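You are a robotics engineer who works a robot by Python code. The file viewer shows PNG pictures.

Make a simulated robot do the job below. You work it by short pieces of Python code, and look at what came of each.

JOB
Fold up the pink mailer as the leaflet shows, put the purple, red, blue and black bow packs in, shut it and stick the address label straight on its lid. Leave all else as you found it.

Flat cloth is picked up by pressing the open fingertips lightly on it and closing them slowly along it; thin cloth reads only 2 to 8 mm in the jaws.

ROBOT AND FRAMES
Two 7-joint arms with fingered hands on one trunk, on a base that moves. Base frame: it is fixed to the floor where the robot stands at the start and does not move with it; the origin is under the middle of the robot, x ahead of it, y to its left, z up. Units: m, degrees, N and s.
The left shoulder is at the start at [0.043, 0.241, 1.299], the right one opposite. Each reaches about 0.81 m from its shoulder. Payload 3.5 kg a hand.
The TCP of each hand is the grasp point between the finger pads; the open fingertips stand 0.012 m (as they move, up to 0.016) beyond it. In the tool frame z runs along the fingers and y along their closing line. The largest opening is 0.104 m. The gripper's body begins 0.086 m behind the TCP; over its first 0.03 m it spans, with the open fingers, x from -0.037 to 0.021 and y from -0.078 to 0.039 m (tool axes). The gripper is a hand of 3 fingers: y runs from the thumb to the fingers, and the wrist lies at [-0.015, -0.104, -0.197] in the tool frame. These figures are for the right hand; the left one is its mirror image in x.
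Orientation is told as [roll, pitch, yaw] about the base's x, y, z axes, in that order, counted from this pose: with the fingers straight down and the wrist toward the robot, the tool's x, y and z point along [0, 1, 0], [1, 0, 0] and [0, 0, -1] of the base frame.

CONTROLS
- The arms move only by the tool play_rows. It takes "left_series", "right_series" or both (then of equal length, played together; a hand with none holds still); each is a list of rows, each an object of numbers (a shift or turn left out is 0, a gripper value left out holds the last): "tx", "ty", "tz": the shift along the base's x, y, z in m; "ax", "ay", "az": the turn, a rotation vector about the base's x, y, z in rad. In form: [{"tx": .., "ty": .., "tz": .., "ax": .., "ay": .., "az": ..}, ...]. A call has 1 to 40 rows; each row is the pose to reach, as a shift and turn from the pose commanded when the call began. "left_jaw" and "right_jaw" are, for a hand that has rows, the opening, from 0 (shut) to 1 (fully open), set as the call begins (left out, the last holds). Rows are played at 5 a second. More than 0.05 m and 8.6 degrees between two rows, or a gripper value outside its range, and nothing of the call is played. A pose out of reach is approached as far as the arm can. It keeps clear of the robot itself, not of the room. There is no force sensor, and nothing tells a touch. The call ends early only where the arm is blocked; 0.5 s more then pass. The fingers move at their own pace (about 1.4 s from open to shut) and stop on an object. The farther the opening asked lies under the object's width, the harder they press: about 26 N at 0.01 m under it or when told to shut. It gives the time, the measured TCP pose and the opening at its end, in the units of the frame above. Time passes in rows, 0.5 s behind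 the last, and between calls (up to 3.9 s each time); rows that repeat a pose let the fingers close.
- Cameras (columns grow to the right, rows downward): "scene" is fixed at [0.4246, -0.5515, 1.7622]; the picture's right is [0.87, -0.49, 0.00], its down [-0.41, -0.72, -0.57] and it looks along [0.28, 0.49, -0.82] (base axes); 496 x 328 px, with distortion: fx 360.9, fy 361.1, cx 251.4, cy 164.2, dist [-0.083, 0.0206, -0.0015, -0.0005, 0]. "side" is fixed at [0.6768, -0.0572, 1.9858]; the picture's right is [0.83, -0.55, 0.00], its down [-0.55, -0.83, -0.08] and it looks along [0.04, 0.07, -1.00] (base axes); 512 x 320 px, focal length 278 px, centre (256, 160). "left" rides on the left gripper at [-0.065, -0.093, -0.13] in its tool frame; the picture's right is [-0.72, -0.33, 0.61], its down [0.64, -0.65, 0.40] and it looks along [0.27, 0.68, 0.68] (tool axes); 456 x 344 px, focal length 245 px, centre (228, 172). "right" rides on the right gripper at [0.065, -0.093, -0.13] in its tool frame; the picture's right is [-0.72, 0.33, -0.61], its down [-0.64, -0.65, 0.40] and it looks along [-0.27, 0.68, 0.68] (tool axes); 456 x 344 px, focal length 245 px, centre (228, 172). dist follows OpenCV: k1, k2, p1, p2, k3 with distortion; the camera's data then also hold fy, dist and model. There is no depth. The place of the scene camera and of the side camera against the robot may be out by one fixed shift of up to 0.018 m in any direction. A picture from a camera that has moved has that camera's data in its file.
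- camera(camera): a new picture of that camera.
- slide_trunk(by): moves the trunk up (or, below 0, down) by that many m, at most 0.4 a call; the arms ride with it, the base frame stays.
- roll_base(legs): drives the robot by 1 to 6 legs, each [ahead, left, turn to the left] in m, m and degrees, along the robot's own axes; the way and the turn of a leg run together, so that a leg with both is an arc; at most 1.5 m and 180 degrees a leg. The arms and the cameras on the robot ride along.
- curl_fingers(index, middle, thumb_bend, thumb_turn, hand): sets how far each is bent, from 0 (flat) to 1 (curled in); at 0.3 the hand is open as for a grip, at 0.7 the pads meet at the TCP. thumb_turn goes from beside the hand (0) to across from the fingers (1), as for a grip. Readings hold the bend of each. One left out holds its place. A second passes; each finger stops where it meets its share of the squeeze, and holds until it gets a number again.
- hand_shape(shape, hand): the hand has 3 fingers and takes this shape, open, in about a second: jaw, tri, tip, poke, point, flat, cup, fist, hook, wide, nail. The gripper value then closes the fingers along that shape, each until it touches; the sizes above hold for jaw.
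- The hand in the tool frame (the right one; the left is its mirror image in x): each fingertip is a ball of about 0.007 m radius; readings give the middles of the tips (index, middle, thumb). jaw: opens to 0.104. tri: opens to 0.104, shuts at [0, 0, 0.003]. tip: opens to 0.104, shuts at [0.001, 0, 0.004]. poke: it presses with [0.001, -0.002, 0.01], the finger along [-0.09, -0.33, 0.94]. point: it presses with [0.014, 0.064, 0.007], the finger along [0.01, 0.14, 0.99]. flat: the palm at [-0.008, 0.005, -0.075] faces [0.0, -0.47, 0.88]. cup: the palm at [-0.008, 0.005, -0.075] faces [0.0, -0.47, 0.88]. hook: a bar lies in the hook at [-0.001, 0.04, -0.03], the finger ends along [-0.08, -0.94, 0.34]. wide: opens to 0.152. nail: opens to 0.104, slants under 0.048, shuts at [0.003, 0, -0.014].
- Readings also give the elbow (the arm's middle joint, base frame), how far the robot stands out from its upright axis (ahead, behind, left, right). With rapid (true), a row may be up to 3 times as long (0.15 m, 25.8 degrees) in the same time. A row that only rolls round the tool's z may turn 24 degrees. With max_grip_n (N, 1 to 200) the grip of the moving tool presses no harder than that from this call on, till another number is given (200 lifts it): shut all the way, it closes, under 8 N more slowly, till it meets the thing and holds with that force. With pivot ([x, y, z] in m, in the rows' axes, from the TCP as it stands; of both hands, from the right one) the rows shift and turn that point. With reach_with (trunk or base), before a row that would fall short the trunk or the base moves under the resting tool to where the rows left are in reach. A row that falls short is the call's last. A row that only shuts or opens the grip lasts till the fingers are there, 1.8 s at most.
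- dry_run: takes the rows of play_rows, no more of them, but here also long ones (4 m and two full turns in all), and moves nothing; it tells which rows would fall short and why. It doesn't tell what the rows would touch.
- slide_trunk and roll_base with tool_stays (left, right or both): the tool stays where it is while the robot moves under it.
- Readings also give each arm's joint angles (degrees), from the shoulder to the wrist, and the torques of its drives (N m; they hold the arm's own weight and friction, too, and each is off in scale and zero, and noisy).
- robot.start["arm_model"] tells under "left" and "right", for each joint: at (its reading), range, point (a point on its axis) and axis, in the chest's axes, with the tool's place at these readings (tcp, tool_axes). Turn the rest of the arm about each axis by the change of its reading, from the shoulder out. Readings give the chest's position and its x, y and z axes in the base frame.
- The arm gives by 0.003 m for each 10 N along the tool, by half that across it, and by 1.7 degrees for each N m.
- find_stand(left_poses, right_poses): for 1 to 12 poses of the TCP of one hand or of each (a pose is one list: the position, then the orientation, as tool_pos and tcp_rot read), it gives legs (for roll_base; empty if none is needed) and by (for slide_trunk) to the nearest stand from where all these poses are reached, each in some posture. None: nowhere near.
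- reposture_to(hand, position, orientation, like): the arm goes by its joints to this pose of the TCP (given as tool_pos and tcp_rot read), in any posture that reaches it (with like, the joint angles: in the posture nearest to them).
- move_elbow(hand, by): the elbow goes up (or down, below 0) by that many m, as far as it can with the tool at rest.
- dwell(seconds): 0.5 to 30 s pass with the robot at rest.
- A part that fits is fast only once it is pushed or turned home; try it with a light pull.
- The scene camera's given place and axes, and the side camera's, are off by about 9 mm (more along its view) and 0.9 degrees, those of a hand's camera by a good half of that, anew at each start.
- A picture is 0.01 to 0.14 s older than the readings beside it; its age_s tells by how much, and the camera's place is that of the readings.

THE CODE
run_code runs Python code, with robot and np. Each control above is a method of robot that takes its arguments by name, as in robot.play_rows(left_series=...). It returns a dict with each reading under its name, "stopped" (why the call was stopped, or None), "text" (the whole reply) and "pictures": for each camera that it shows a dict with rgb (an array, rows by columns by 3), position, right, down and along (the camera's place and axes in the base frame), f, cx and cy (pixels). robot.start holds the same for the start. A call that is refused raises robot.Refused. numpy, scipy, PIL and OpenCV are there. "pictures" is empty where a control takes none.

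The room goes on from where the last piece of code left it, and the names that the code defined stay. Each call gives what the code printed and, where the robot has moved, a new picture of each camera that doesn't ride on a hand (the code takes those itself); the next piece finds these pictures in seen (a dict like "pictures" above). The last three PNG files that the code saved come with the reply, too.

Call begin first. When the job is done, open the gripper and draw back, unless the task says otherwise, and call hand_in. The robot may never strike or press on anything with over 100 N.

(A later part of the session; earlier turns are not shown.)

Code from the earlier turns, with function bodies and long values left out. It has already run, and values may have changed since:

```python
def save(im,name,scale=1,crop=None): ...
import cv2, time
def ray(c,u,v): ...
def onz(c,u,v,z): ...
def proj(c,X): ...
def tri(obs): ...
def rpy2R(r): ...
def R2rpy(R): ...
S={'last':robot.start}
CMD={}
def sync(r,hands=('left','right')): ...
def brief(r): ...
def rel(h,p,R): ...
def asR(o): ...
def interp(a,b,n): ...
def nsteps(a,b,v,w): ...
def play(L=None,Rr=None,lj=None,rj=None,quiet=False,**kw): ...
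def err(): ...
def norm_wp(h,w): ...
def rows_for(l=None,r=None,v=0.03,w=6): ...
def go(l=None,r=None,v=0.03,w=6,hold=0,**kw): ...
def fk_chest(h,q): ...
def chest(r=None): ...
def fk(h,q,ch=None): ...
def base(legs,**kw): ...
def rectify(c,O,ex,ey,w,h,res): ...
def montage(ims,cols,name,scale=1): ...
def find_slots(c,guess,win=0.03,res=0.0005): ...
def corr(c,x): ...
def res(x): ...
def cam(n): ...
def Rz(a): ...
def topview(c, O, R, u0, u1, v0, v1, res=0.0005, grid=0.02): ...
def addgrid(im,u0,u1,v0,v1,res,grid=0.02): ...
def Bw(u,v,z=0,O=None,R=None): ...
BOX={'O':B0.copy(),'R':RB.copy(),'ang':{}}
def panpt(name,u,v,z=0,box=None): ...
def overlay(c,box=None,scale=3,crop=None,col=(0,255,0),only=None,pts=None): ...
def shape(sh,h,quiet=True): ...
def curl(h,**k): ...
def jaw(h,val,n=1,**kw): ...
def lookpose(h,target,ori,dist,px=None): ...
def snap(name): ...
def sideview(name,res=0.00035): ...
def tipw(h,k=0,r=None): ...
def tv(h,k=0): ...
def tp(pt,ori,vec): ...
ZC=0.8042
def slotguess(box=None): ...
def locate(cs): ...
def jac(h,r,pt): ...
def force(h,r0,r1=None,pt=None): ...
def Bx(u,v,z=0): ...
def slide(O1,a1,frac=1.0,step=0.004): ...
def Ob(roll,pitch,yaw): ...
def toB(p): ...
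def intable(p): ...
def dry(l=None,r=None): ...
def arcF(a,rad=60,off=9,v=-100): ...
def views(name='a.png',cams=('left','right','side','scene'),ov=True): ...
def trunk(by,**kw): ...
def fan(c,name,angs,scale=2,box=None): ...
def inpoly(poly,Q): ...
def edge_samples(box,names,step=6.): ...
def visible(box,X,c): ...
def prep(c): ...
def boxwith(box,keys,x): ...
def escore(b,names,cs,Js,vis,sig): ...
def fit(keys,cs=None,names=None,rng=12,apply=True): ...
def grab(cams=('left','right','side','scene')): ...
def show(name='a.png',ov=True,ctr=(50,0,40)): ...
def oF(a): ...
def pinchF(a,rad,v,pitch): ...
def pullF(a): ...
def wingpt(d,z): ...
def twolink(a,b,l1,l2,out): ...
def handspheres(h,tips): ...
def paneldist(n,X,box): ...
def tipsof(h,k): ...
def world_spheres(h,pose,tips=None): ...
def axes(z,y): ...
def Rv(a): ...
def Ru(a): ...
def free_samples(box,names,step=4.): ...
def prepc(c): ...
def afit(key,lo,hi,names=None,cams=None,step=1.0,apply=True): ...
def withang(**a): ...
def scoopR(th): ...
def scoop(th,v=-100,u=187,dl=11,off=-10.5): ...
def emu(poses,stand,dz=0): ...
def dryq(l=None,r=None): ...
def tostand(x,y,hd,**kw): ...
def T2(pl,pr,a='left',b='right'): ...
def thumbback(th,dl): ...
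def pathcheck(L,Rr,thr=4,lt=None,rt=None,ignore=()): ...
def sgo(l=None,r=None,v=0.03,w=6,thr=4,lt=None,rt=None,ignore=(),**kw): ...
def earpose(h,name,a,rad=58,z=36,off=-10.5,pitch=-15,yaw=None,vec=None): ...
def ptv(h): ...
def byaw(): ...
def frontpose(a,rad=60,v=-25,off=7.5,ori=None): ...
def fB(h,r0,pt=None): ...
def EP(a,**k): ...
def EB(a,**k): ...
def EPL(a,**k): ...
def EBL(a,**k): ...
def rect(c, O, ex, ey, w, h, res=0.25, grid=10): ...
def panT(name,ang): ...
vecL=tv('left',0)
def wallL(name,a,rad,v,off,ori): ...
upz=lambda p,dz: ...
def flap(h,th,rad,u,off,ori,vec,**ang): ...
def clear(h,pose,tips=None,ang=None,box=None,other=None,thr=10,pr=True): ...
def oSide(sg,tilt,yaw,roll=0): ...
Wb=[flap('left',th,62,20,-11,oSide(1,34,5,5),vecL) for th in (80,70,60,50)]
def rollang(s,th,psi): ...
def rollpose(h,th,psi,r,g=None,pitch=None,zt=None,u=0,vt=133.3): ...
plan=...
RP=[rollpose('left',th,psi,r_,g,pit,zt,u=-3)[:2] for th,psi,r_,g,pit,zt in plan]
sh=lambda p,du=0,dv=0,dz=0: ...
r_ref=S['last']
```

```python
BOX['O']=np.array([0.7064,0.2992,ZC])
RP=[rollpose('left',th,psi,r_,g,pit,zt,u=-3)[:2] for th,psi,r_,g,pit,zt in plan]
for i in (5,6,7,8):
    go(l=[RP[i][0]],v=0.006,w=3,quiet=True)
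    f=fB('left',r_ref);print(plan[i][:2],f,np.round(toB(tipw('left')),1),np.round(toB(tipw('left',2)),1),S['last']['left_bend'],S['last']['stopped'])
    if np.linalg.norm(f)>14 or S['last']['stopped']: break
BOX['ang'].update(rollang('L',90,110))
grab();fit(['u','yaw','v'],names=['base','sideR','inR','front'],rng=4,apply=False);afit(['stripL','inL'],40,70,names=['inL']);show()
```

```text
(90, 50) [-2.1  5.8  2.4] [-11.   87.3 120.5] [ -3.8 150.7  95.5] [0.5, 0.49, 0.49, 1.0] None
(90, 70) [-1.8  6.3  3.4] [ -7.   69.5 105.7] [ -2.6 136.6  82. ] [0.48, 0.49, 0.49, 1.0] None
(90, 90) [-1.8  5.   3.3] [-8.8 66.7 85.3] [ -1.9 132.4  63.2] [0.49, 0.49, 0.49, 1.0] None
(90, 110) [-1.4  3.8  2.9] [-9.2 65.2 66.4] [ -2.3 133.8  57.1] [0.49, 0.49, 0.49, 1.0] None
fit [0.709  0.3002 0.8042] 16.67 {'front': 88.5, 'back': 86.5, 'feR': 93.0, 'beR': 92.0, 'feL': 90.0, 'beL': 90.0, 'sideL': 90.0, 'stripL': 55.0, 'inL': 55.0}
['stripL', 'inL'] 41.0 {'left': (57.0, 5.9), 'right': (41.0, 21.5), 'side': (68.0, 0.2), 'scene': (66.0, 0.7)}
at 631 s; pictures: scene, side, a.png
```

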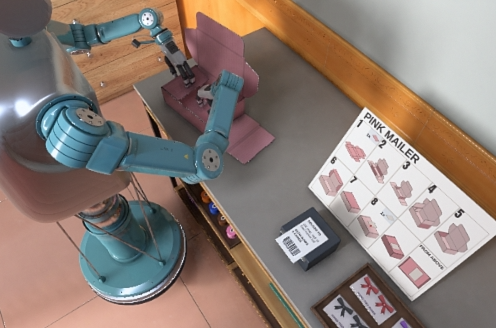

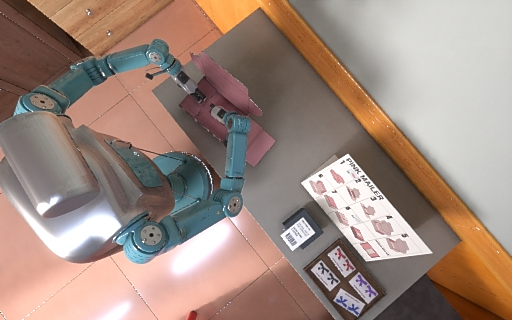

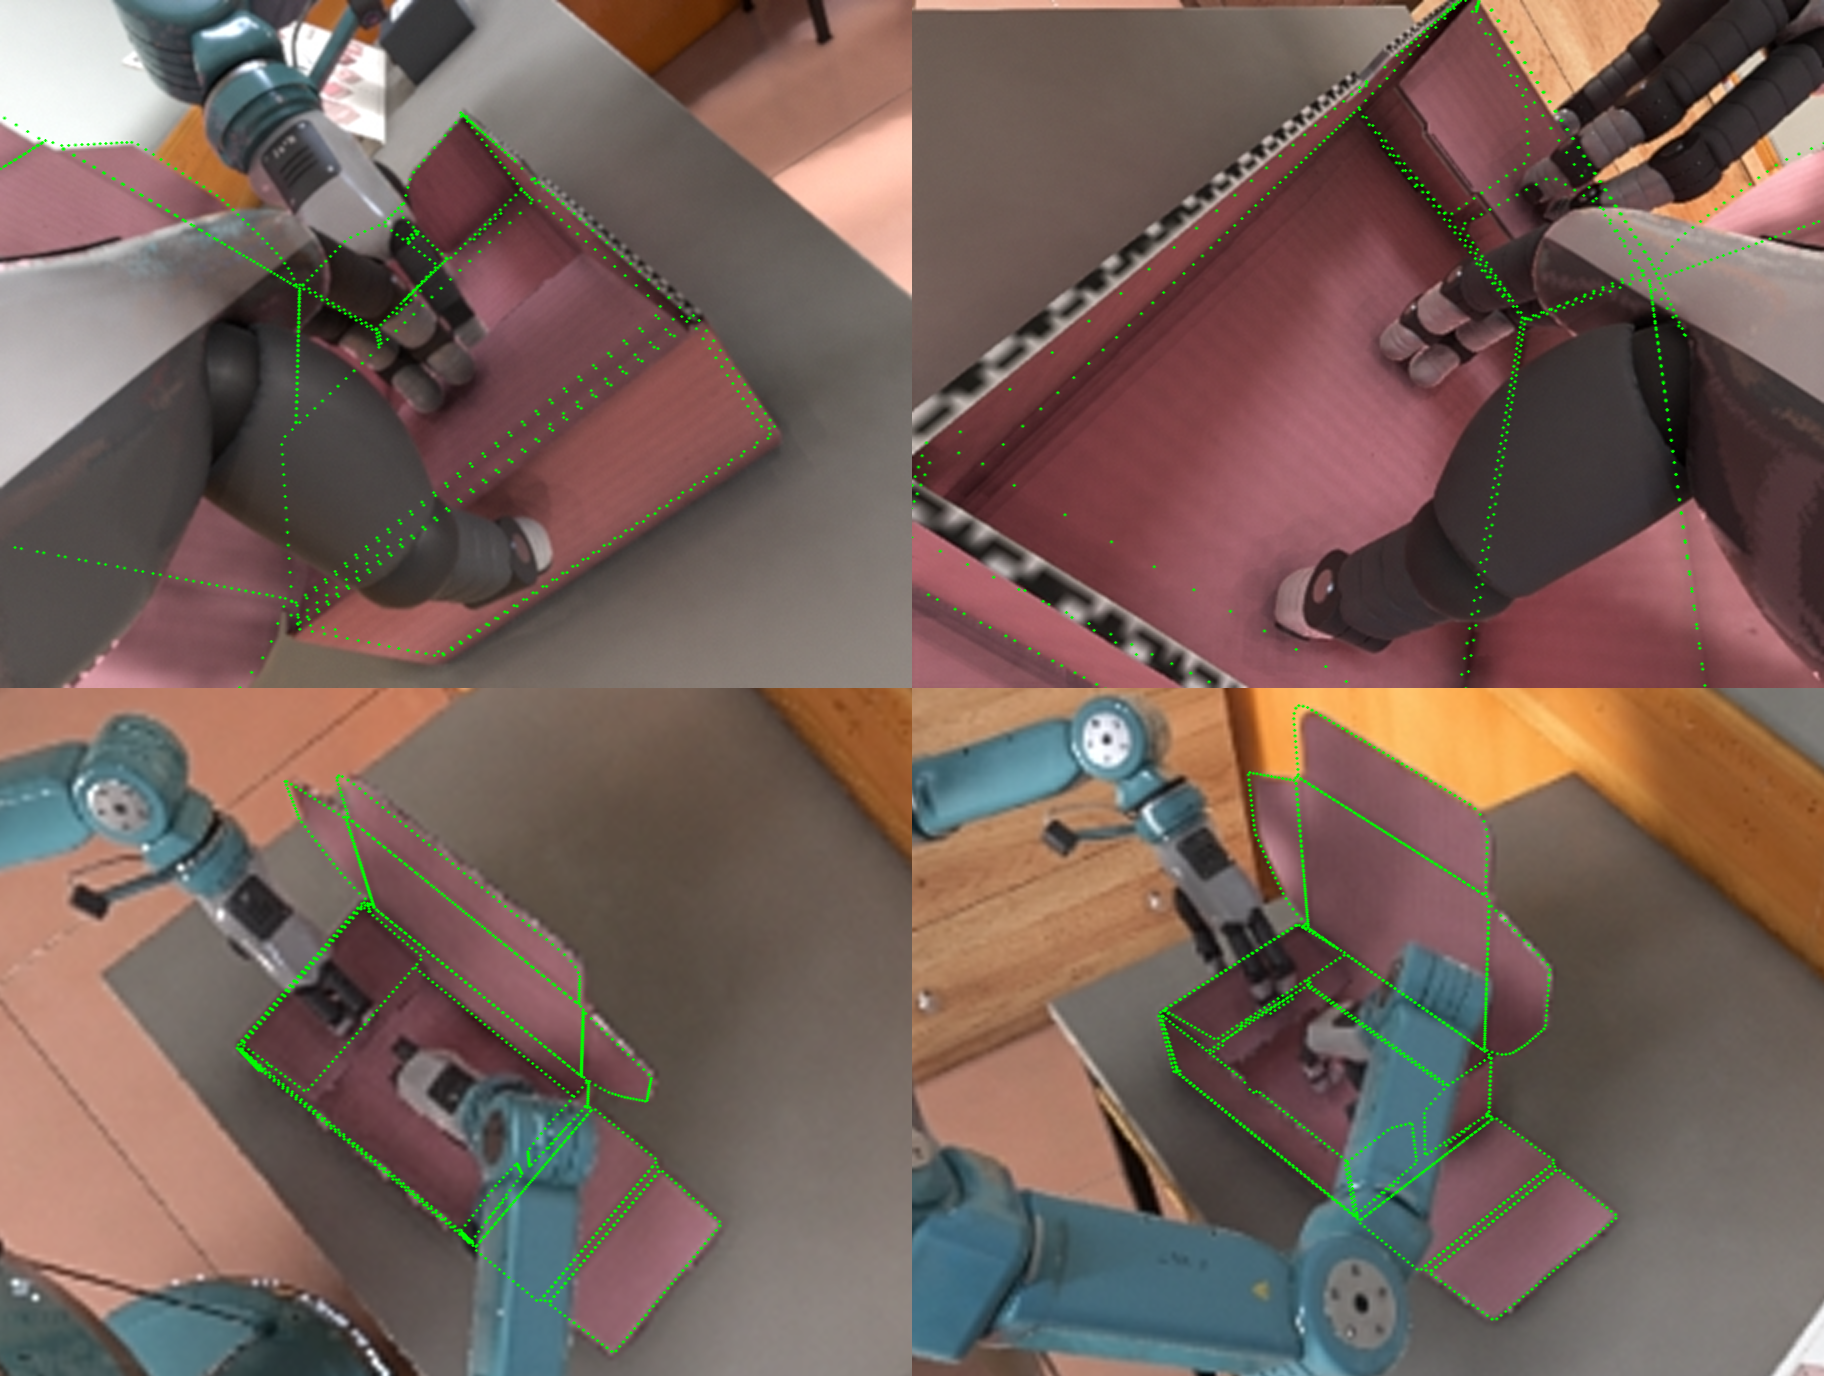

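```python
def rollstep(h,psi,u=-3,**k):
    r_=np.interp(psi,[110,130,150,165,180],[52,50,47,45,45]);zt=np.interp(psi,[110,130,150,165,180],[56,47,38,32,27])
    p,g,pit=rollpose(h,90,psi,r_,None,None,zt,u=u,**k)
    go(**{h[0]:[p],h[0]+'j':g},v=0.006,w=3,quiet=True,hold=1)
    f=fB(h,r_ref);r=S['last'];print(psi,round(g,2),f,np.round(toB(tipw(h)),1),np.round(toB(tipw(h,2)),1),r[h+'_bend'],r[h+'_finger_gap'],r['stopped']);return f
for psi in (122,130,137,144,150):
    f=rollstep('left',psi)
    if np.linalg.norm(f)>16 or S['last']['stopped']: break
BOX['ang'].update(rollang('L',90,psi))
grab();fit(['u','yaw','v'],names=['base','sideR','inR','front'],rng=4,apply=False);show()
```

```text
122 0.47 [-2.1  3.3  2.6] [-9.2 68.8 55.7] [ -2.7 134.1  51.1] [0.51, 0.51, 0.51, 1.0] 0.0486 None
130 0.43 [-1.6  2.4  3.7] [-9.3 71.3 51.6] [ -3.1 132.7  50.7] [0.52, 0.52, 0.53, 1.0] 0.0452 None
137 0.39 [-2.1  0.9  1.8] [-7.3 78.  45.5] [ -1.1 129.2  45.9] [0.55, 0.54, 0.56, 1.0] 0.0389 None
144 0.35 [-2.5  0.8  2.2] [-8.7 79.9 40.4] [ -2.8 128.3  43.4] [0.56, 0.56, 0.57, 1.0] 0.0346 None
150 0.31 [-2.4  1.3  2.4] [-8.  84.7 37.6] [ -1.9 128.1  39.9] [0.58, 0.58, 0.58, 1.0] 0.0329 None
fit [0.7061 0.2994 0.8042] 16.57 {'front': 88.5, 'back': 86.5, 'feR': 93.0, 'beR': 92.0, 'feL': 90.0, 'beL': 90.0, 'sideL': 90.0, 'stripL': 75.0, 'inL': 75.0}
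at 636 s; pictures: scene, side, a.png
```

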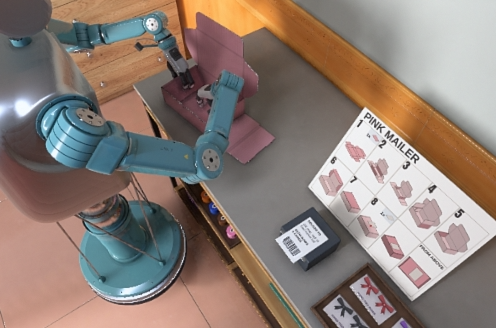

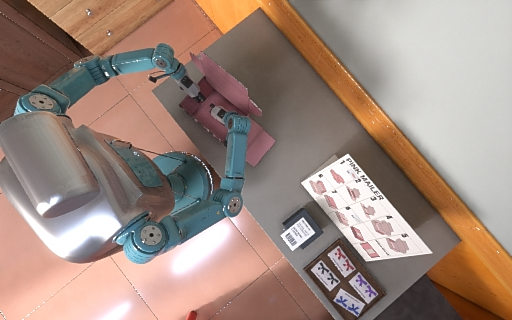

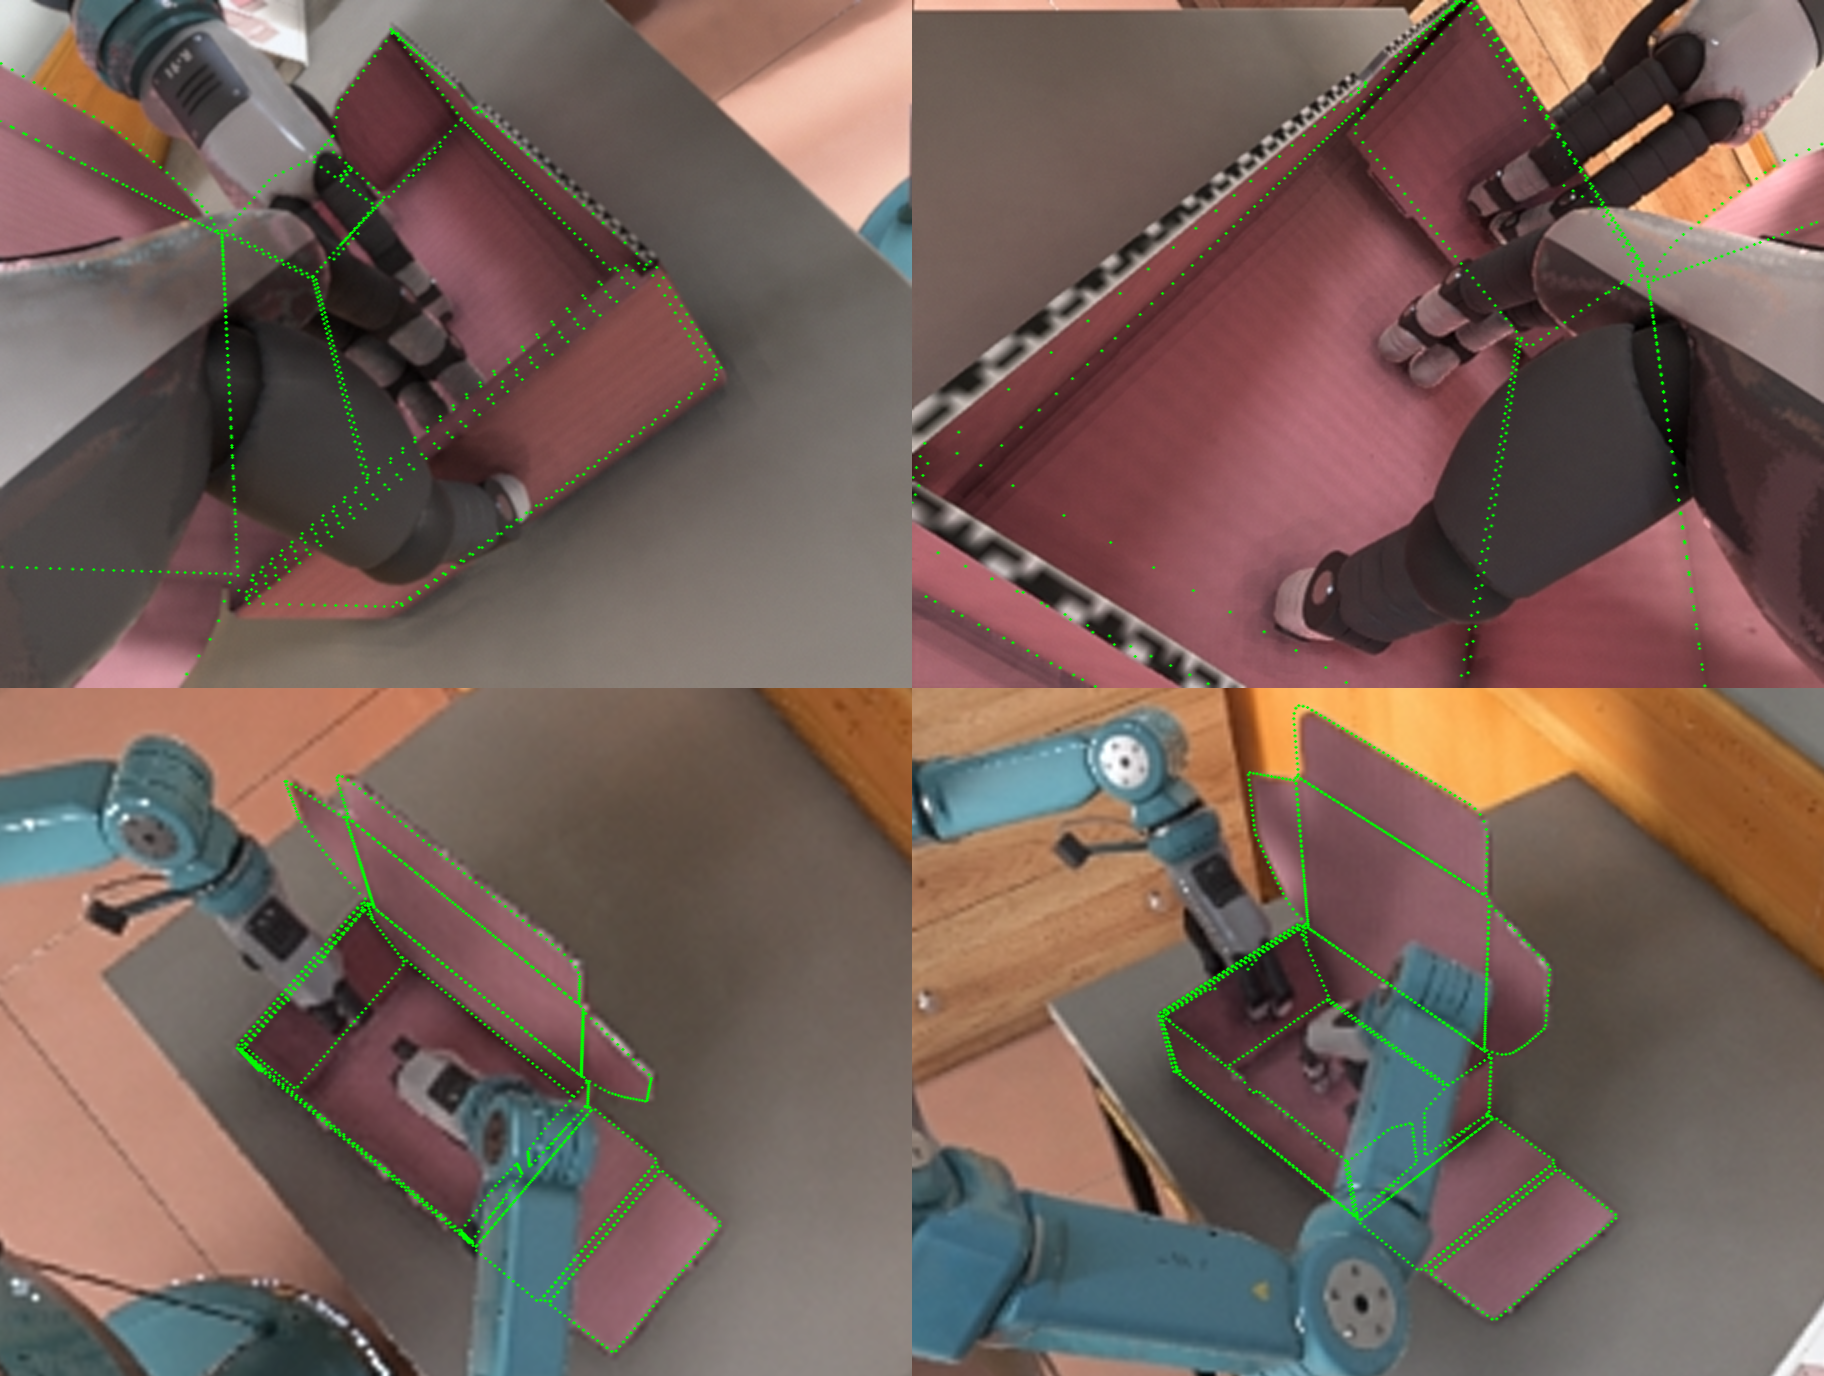

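```python
for psi in (157,163,169,175,180):
    f=rollstep('left',psi)
    if np.linalg.norm(f)>16 or S['last']['stopped']: break
BOX['ang'].update(rollang('L',90,psi))
grab();show(ov=False)
```

```text
157 0.27 [-2.8  0.7  1.8] [-9.7 90.  34.9] [ -2.5 128.8  38. ] [0.6, 0.59, 0.59, 1.0] 0.0294 None
163 0.22 [-3.1  1.8  4.1] [-9.  96.4 34.3] [ -2.1 129.9  36.3] [0.62, 0.62, 0.62, 1.0] 0.0233 None
169 0.18 [-2.2 -0.7  4.8] [-7.9 96.8 32.5] [ -1.4 129.1  34.6] [0.62, 0.62, 0.62, 1.0] 0.0235 None
175 0.14 [-2.6 -1.6  8.1] [-9.  97.2 31.8] [ -3.5 128.1  33.4] [0.63, 0.63, 0.63, 1.0] 0.0211 None
180 0.1 [-1.9 -3.8 10.2] [-10.   98.1  32.1] [ -2.5 128.3  33.5] [0.63, 0.63, 0.63, 1.0] 0.0212 None
at 640 s; pictures: scene, side, a.png
```

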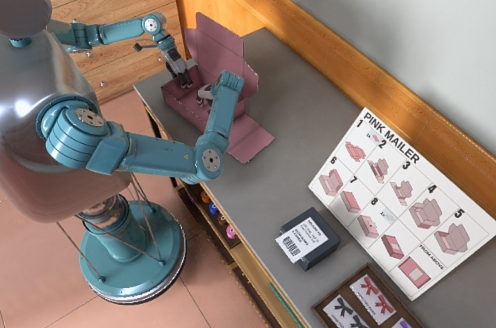

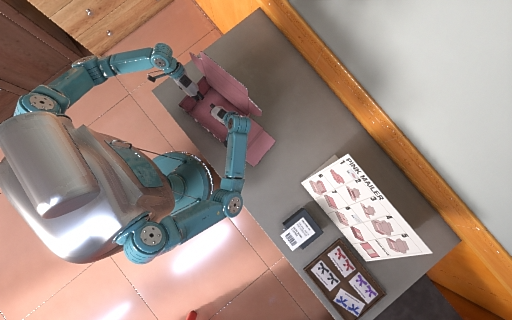

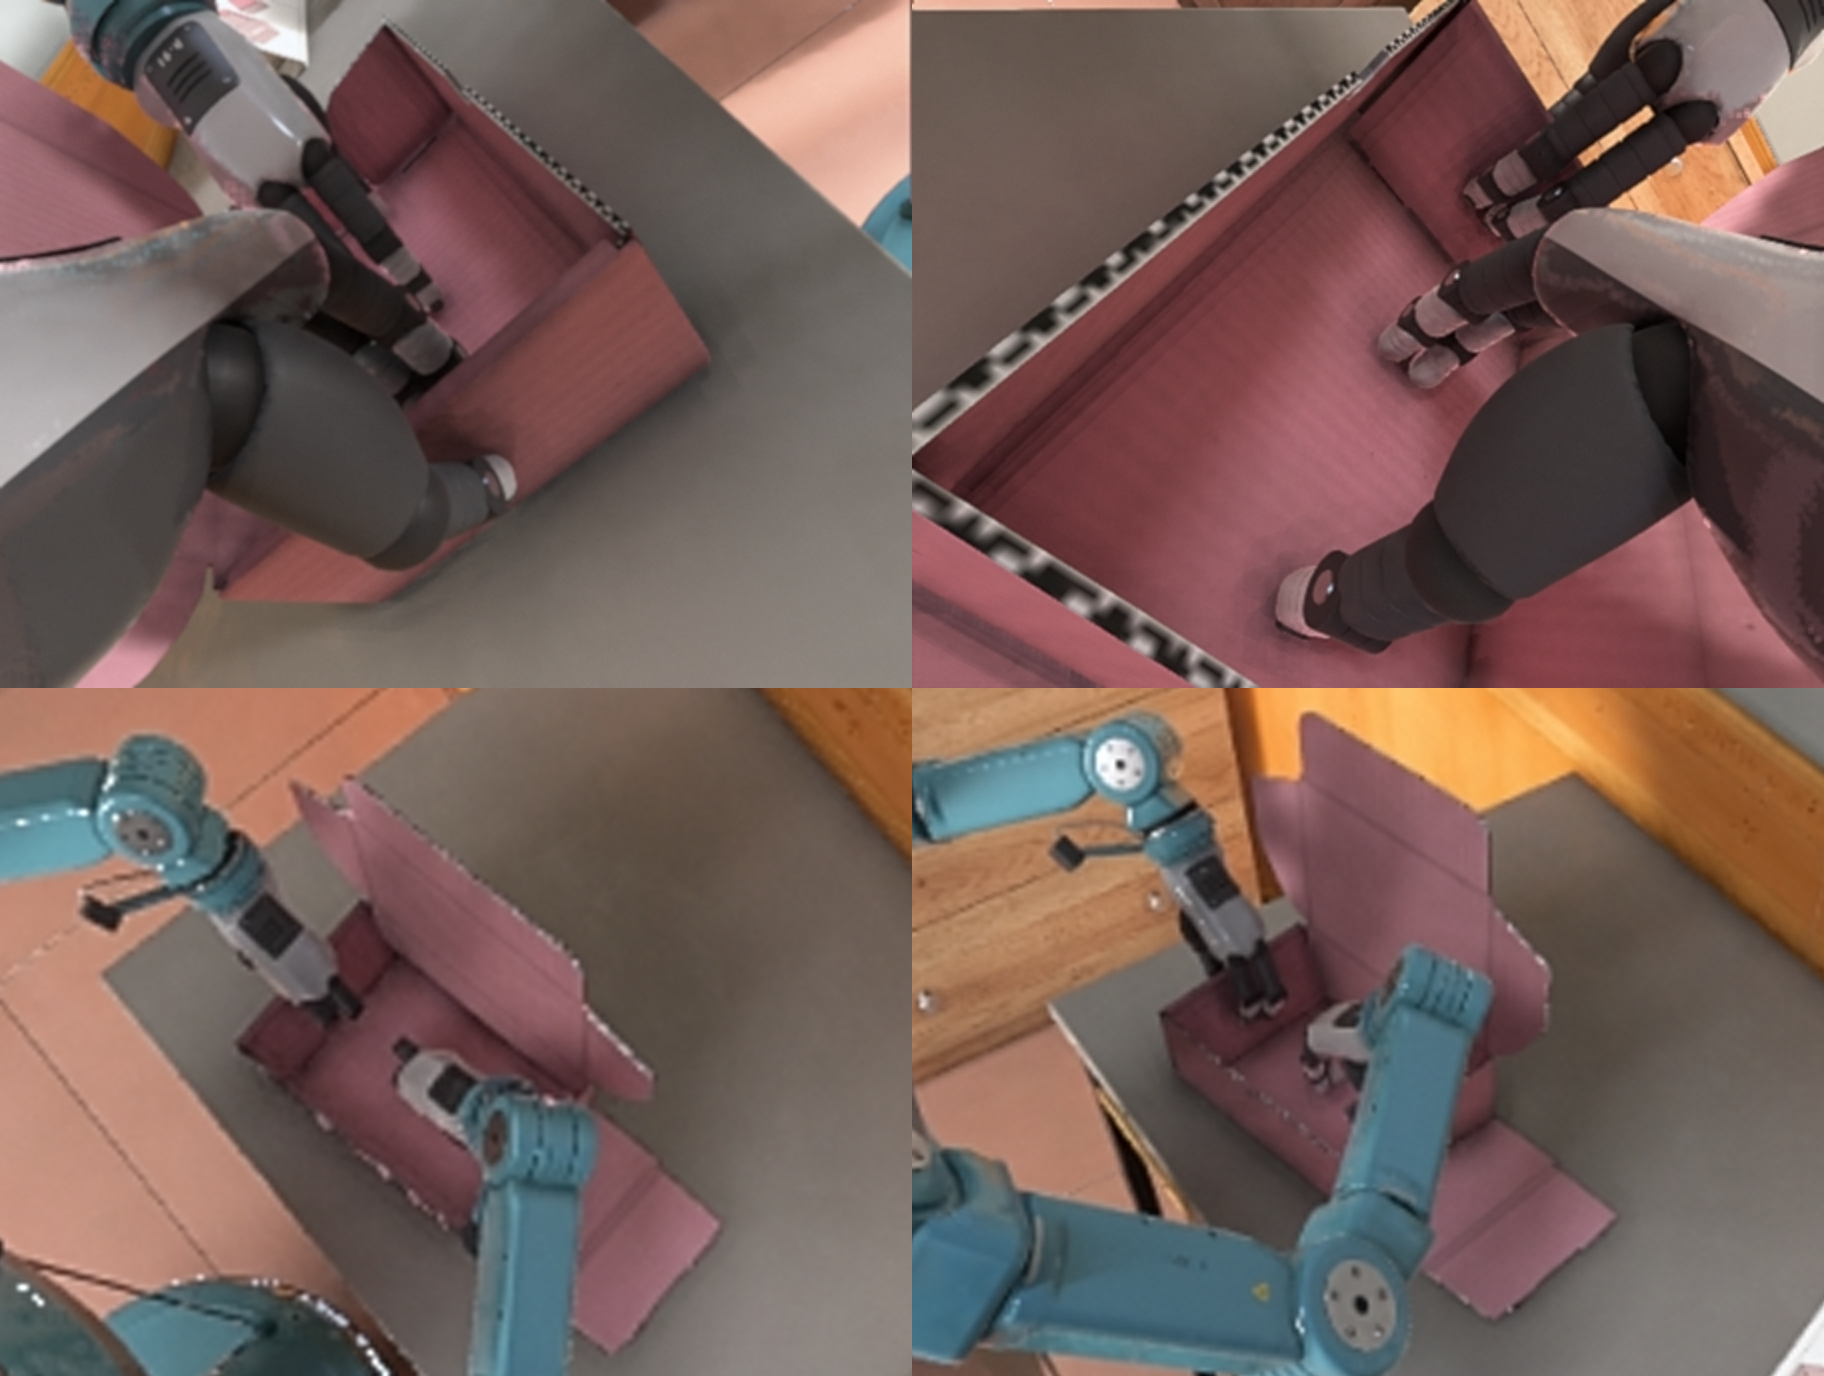

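```python
c=S['c']['right']
im=cv2.resize(c['rgb'][0:200,190:350],None,fx=5,fy=5,interpolation=cv2.INTER_CUBIC);im=np.clip(im.astype(float)*1.8,0,255).astype(np.uint8)
im2=rect(c,(90,150,0),(0,-1,0),(-1,0,0),100,190,res=0.2);im2=np.clip(im2.astype(float)*1.8,0,255).astype(np.uint8)
im3=rect(S['c']['left'],(95,150,73),(0,-1,0),(-1,0,0),70,190,res=0.2);im3=np.clip(im3.astype(float)*1.5,0,255).astype(np.uint8)
montage([im,im2,im3],3,'a.png');err()
```

```text
err left [ 1.4 -5.2  4.6] [-0.6 -0.6 -0.2] err right [ 1.1  2.6 13.3] [ 0.6 -0.2  0. ]
at 640 s; pictures: none, as the robot has not moved
```

View a.png

```text
The path a.png is not an absolute path, it should start with `/`. Maybe you meant /a.png?
```

```python
import os;print(os.getcwd(),os.listdir('.')[:20])
montage([im,im2,im3],3,'b.png')
```

```text
/workdir/runs/start0 ['now.json', '.link', '.new', 'a.png', '.mark', 'c.png', '.shown', 'printed.txt', 'pics', 'b.png']
at 640 s; pictures: none, as the robot has not moved
```

View /workdir/runs/start0/b.png

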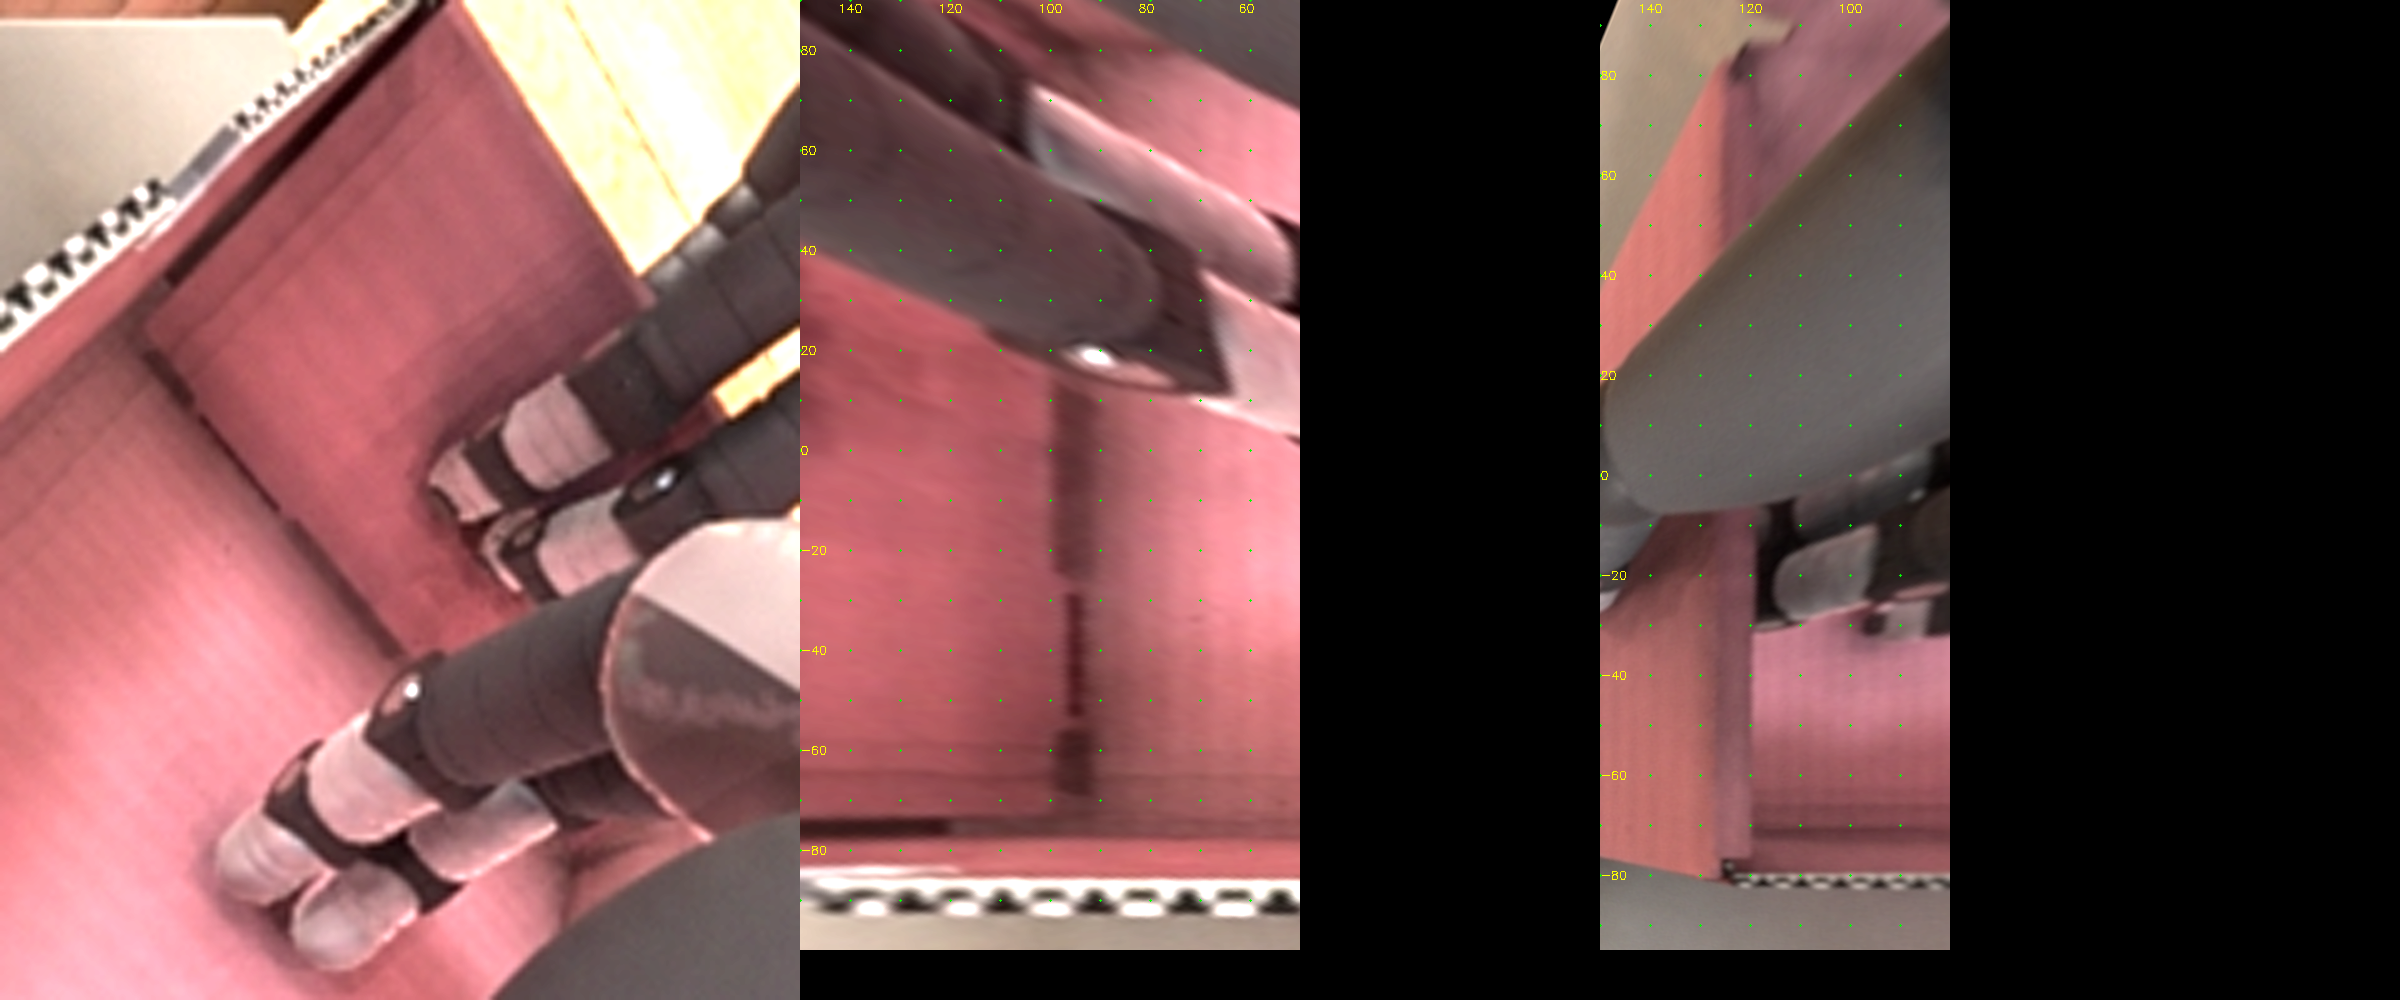

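```python
def st(h,tag=''):
    r=S['last'];print(tag,fB(h,r_ref),np.round(toB(r[h+'_tool_pos']),1),np.round(toB(tipw(h)),1),np.round(toB(tipw(h,2)),1),r[h+'_bend'],r[h+'_finger_gap'],r['stopped'])
p0=CMD['left']
for dz in (4,7,10):
    go(l=[sh(p0,0,-1,dz)],lj=0.0,v=0.003,quiet=True,hold=2);st('left',dz)
    if S['last']['left_finger_gap']<0.012: break
grab();show(ov=False)
```

```text
4 [ 0.  -3.7  3.3] [ -2.9 115.1  37.5] [-10.6  98.   33. ] [ -2.2 128.9  35.7] [0.63, 0.63, 0.63, 1.0] 0.0202 None
7 [ 0.2 -4.4 -0.2] [ -3.2 115.5  37.8] [-10.9  98.5  33.3] [ -2.5 129.3  36. ] [0.63, 0.63, 0.63, 1.0] 0.0201 None
10 [-1.  -3.6 -5.6] [ -3.9 117.7  36.9] [-10.8 102.2  33.4] [ -3.1 130.2  36. ] [0.64, 0.64, 0.64, 1.0] 0.0195 None
at 642 s; pictures: scene, side, a.png
```

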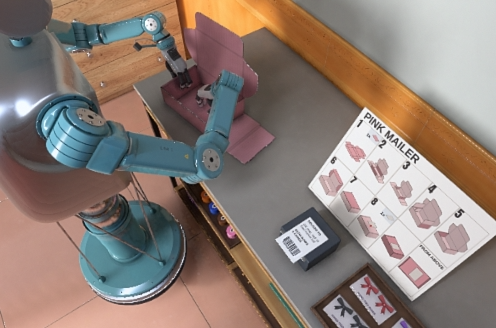

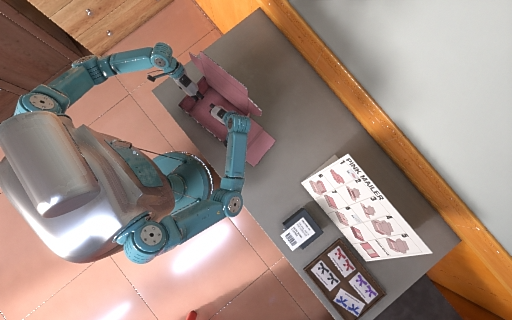

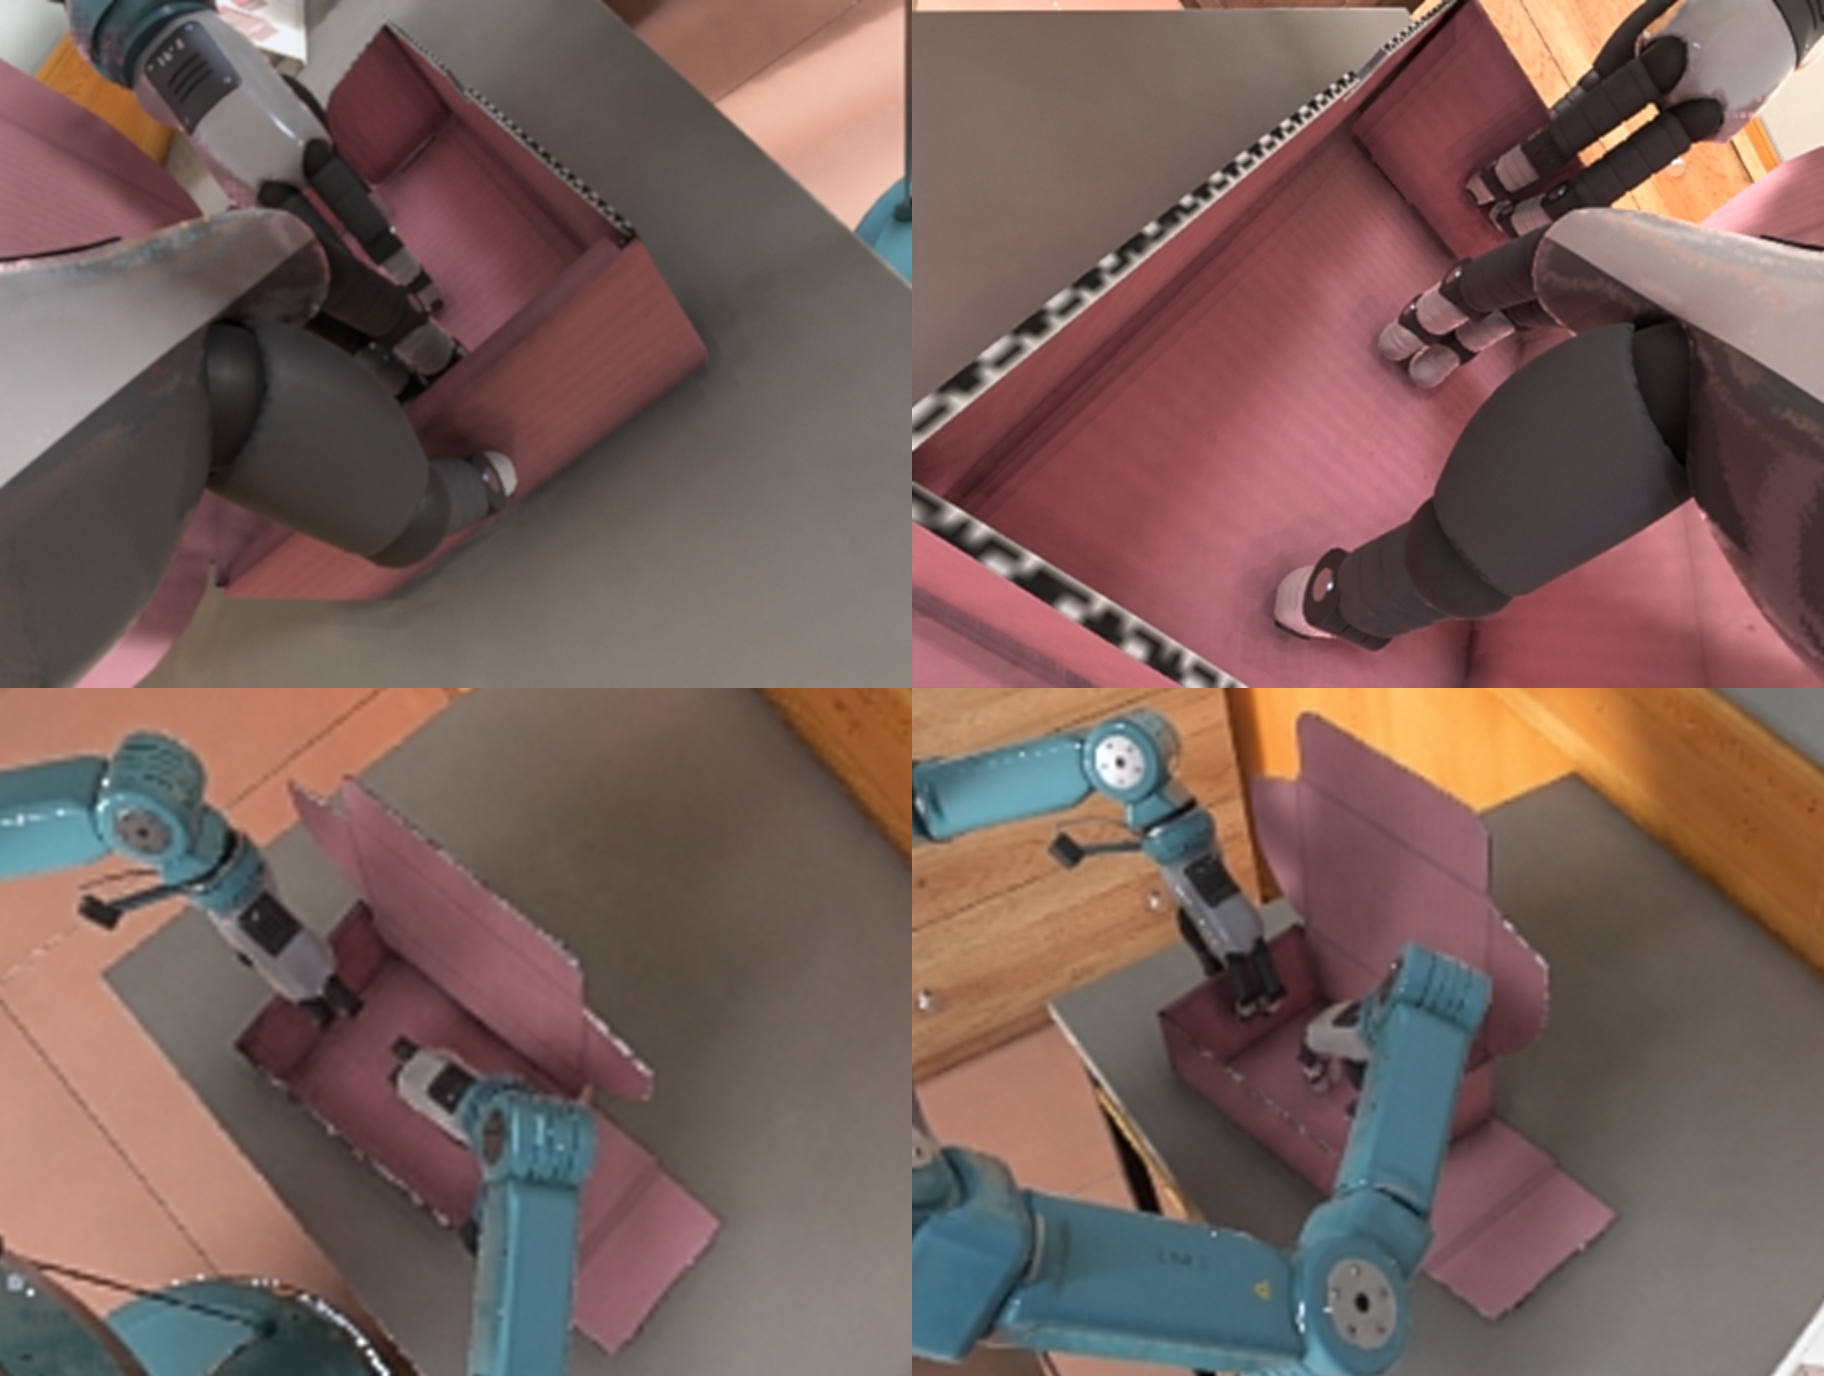

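```python
o0=Ob(0,0,-90)
go(l=[(Bx(-3,114,36),o0)],lj=0.22,v=0.003,quiet=True,hold=2);st('left','ease')
go(l=[(Bx(-3,112,24),o0)],lj=0.26,v=0.004,quiet=True,hold=1);st('left','down')
clear('left',(Bx(-3,111,14),o0),tips=0.26,ang=rollang('L',90,164),thr=6)
go(l=[(Bx(-3,111,14),o0)],v=0.004,quiet=True,hold=1);st('left','down2')
go(l=[(Bx(-3,113,16),o0)],lj=0.0,v=0.002,quiet=True,hold=4);st('left','shut')
g_=S['last']['left_finger_gap']*1000
go(l=[(Bx(-3,125.5-g_/2+1,19),o0)],v=0.002,quiet=True,hold=4);st('left','follow')
grab();show(ov=False)
```

```text
ease [-2.2  5.1  2. ] [ -1.9 114.6  37.5] [-8.8 99.1 34.1] [ -1.8 130.2  35.6] [0.63, 0.65, 0.61, 1.0] 0.0234 None
down [-1.9  7.4  3.3] [ -1.2 112.7  25.7] [-8.3 94.9 23. ] [ -1.3 129.   25.1] [0.62, 0.63, 0.6, 1.0] 0.0273 None
   l thbT/sideL:-1.1 midT/inL:-0.7 idxT/inL:-0.6 midT/base:2.8 thbT/feL:3.0 idxT/base:3.1 idx2/inL:5.2
down2 [-1.3 10.4  6.9] [ -2.8 112.7  16.7] [-10.2  93.7  14. ] [ -2.9 129.   16.1] [0.62, 0.63, 0.58, 1.0] 0.0286 None
shut [-3.7  8.9  0.2] [ -3.4 116.4  15.3] [ -6.6 108.2  13.8] [ -3.2 126.4  14.5] [0.71, 0.7, 0.65, 1.0] 0.0128 None
follow [-3.2 -0.8 -6.9] [ -4.4 118.9  16.6] [ -5.5 109.3  13. ] [ -3.8 127.8  16. ] [0.69, 0.7, 0.67, 1.0] 0.0087 None
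at 651 s; pictures: scene, side, a.png
```

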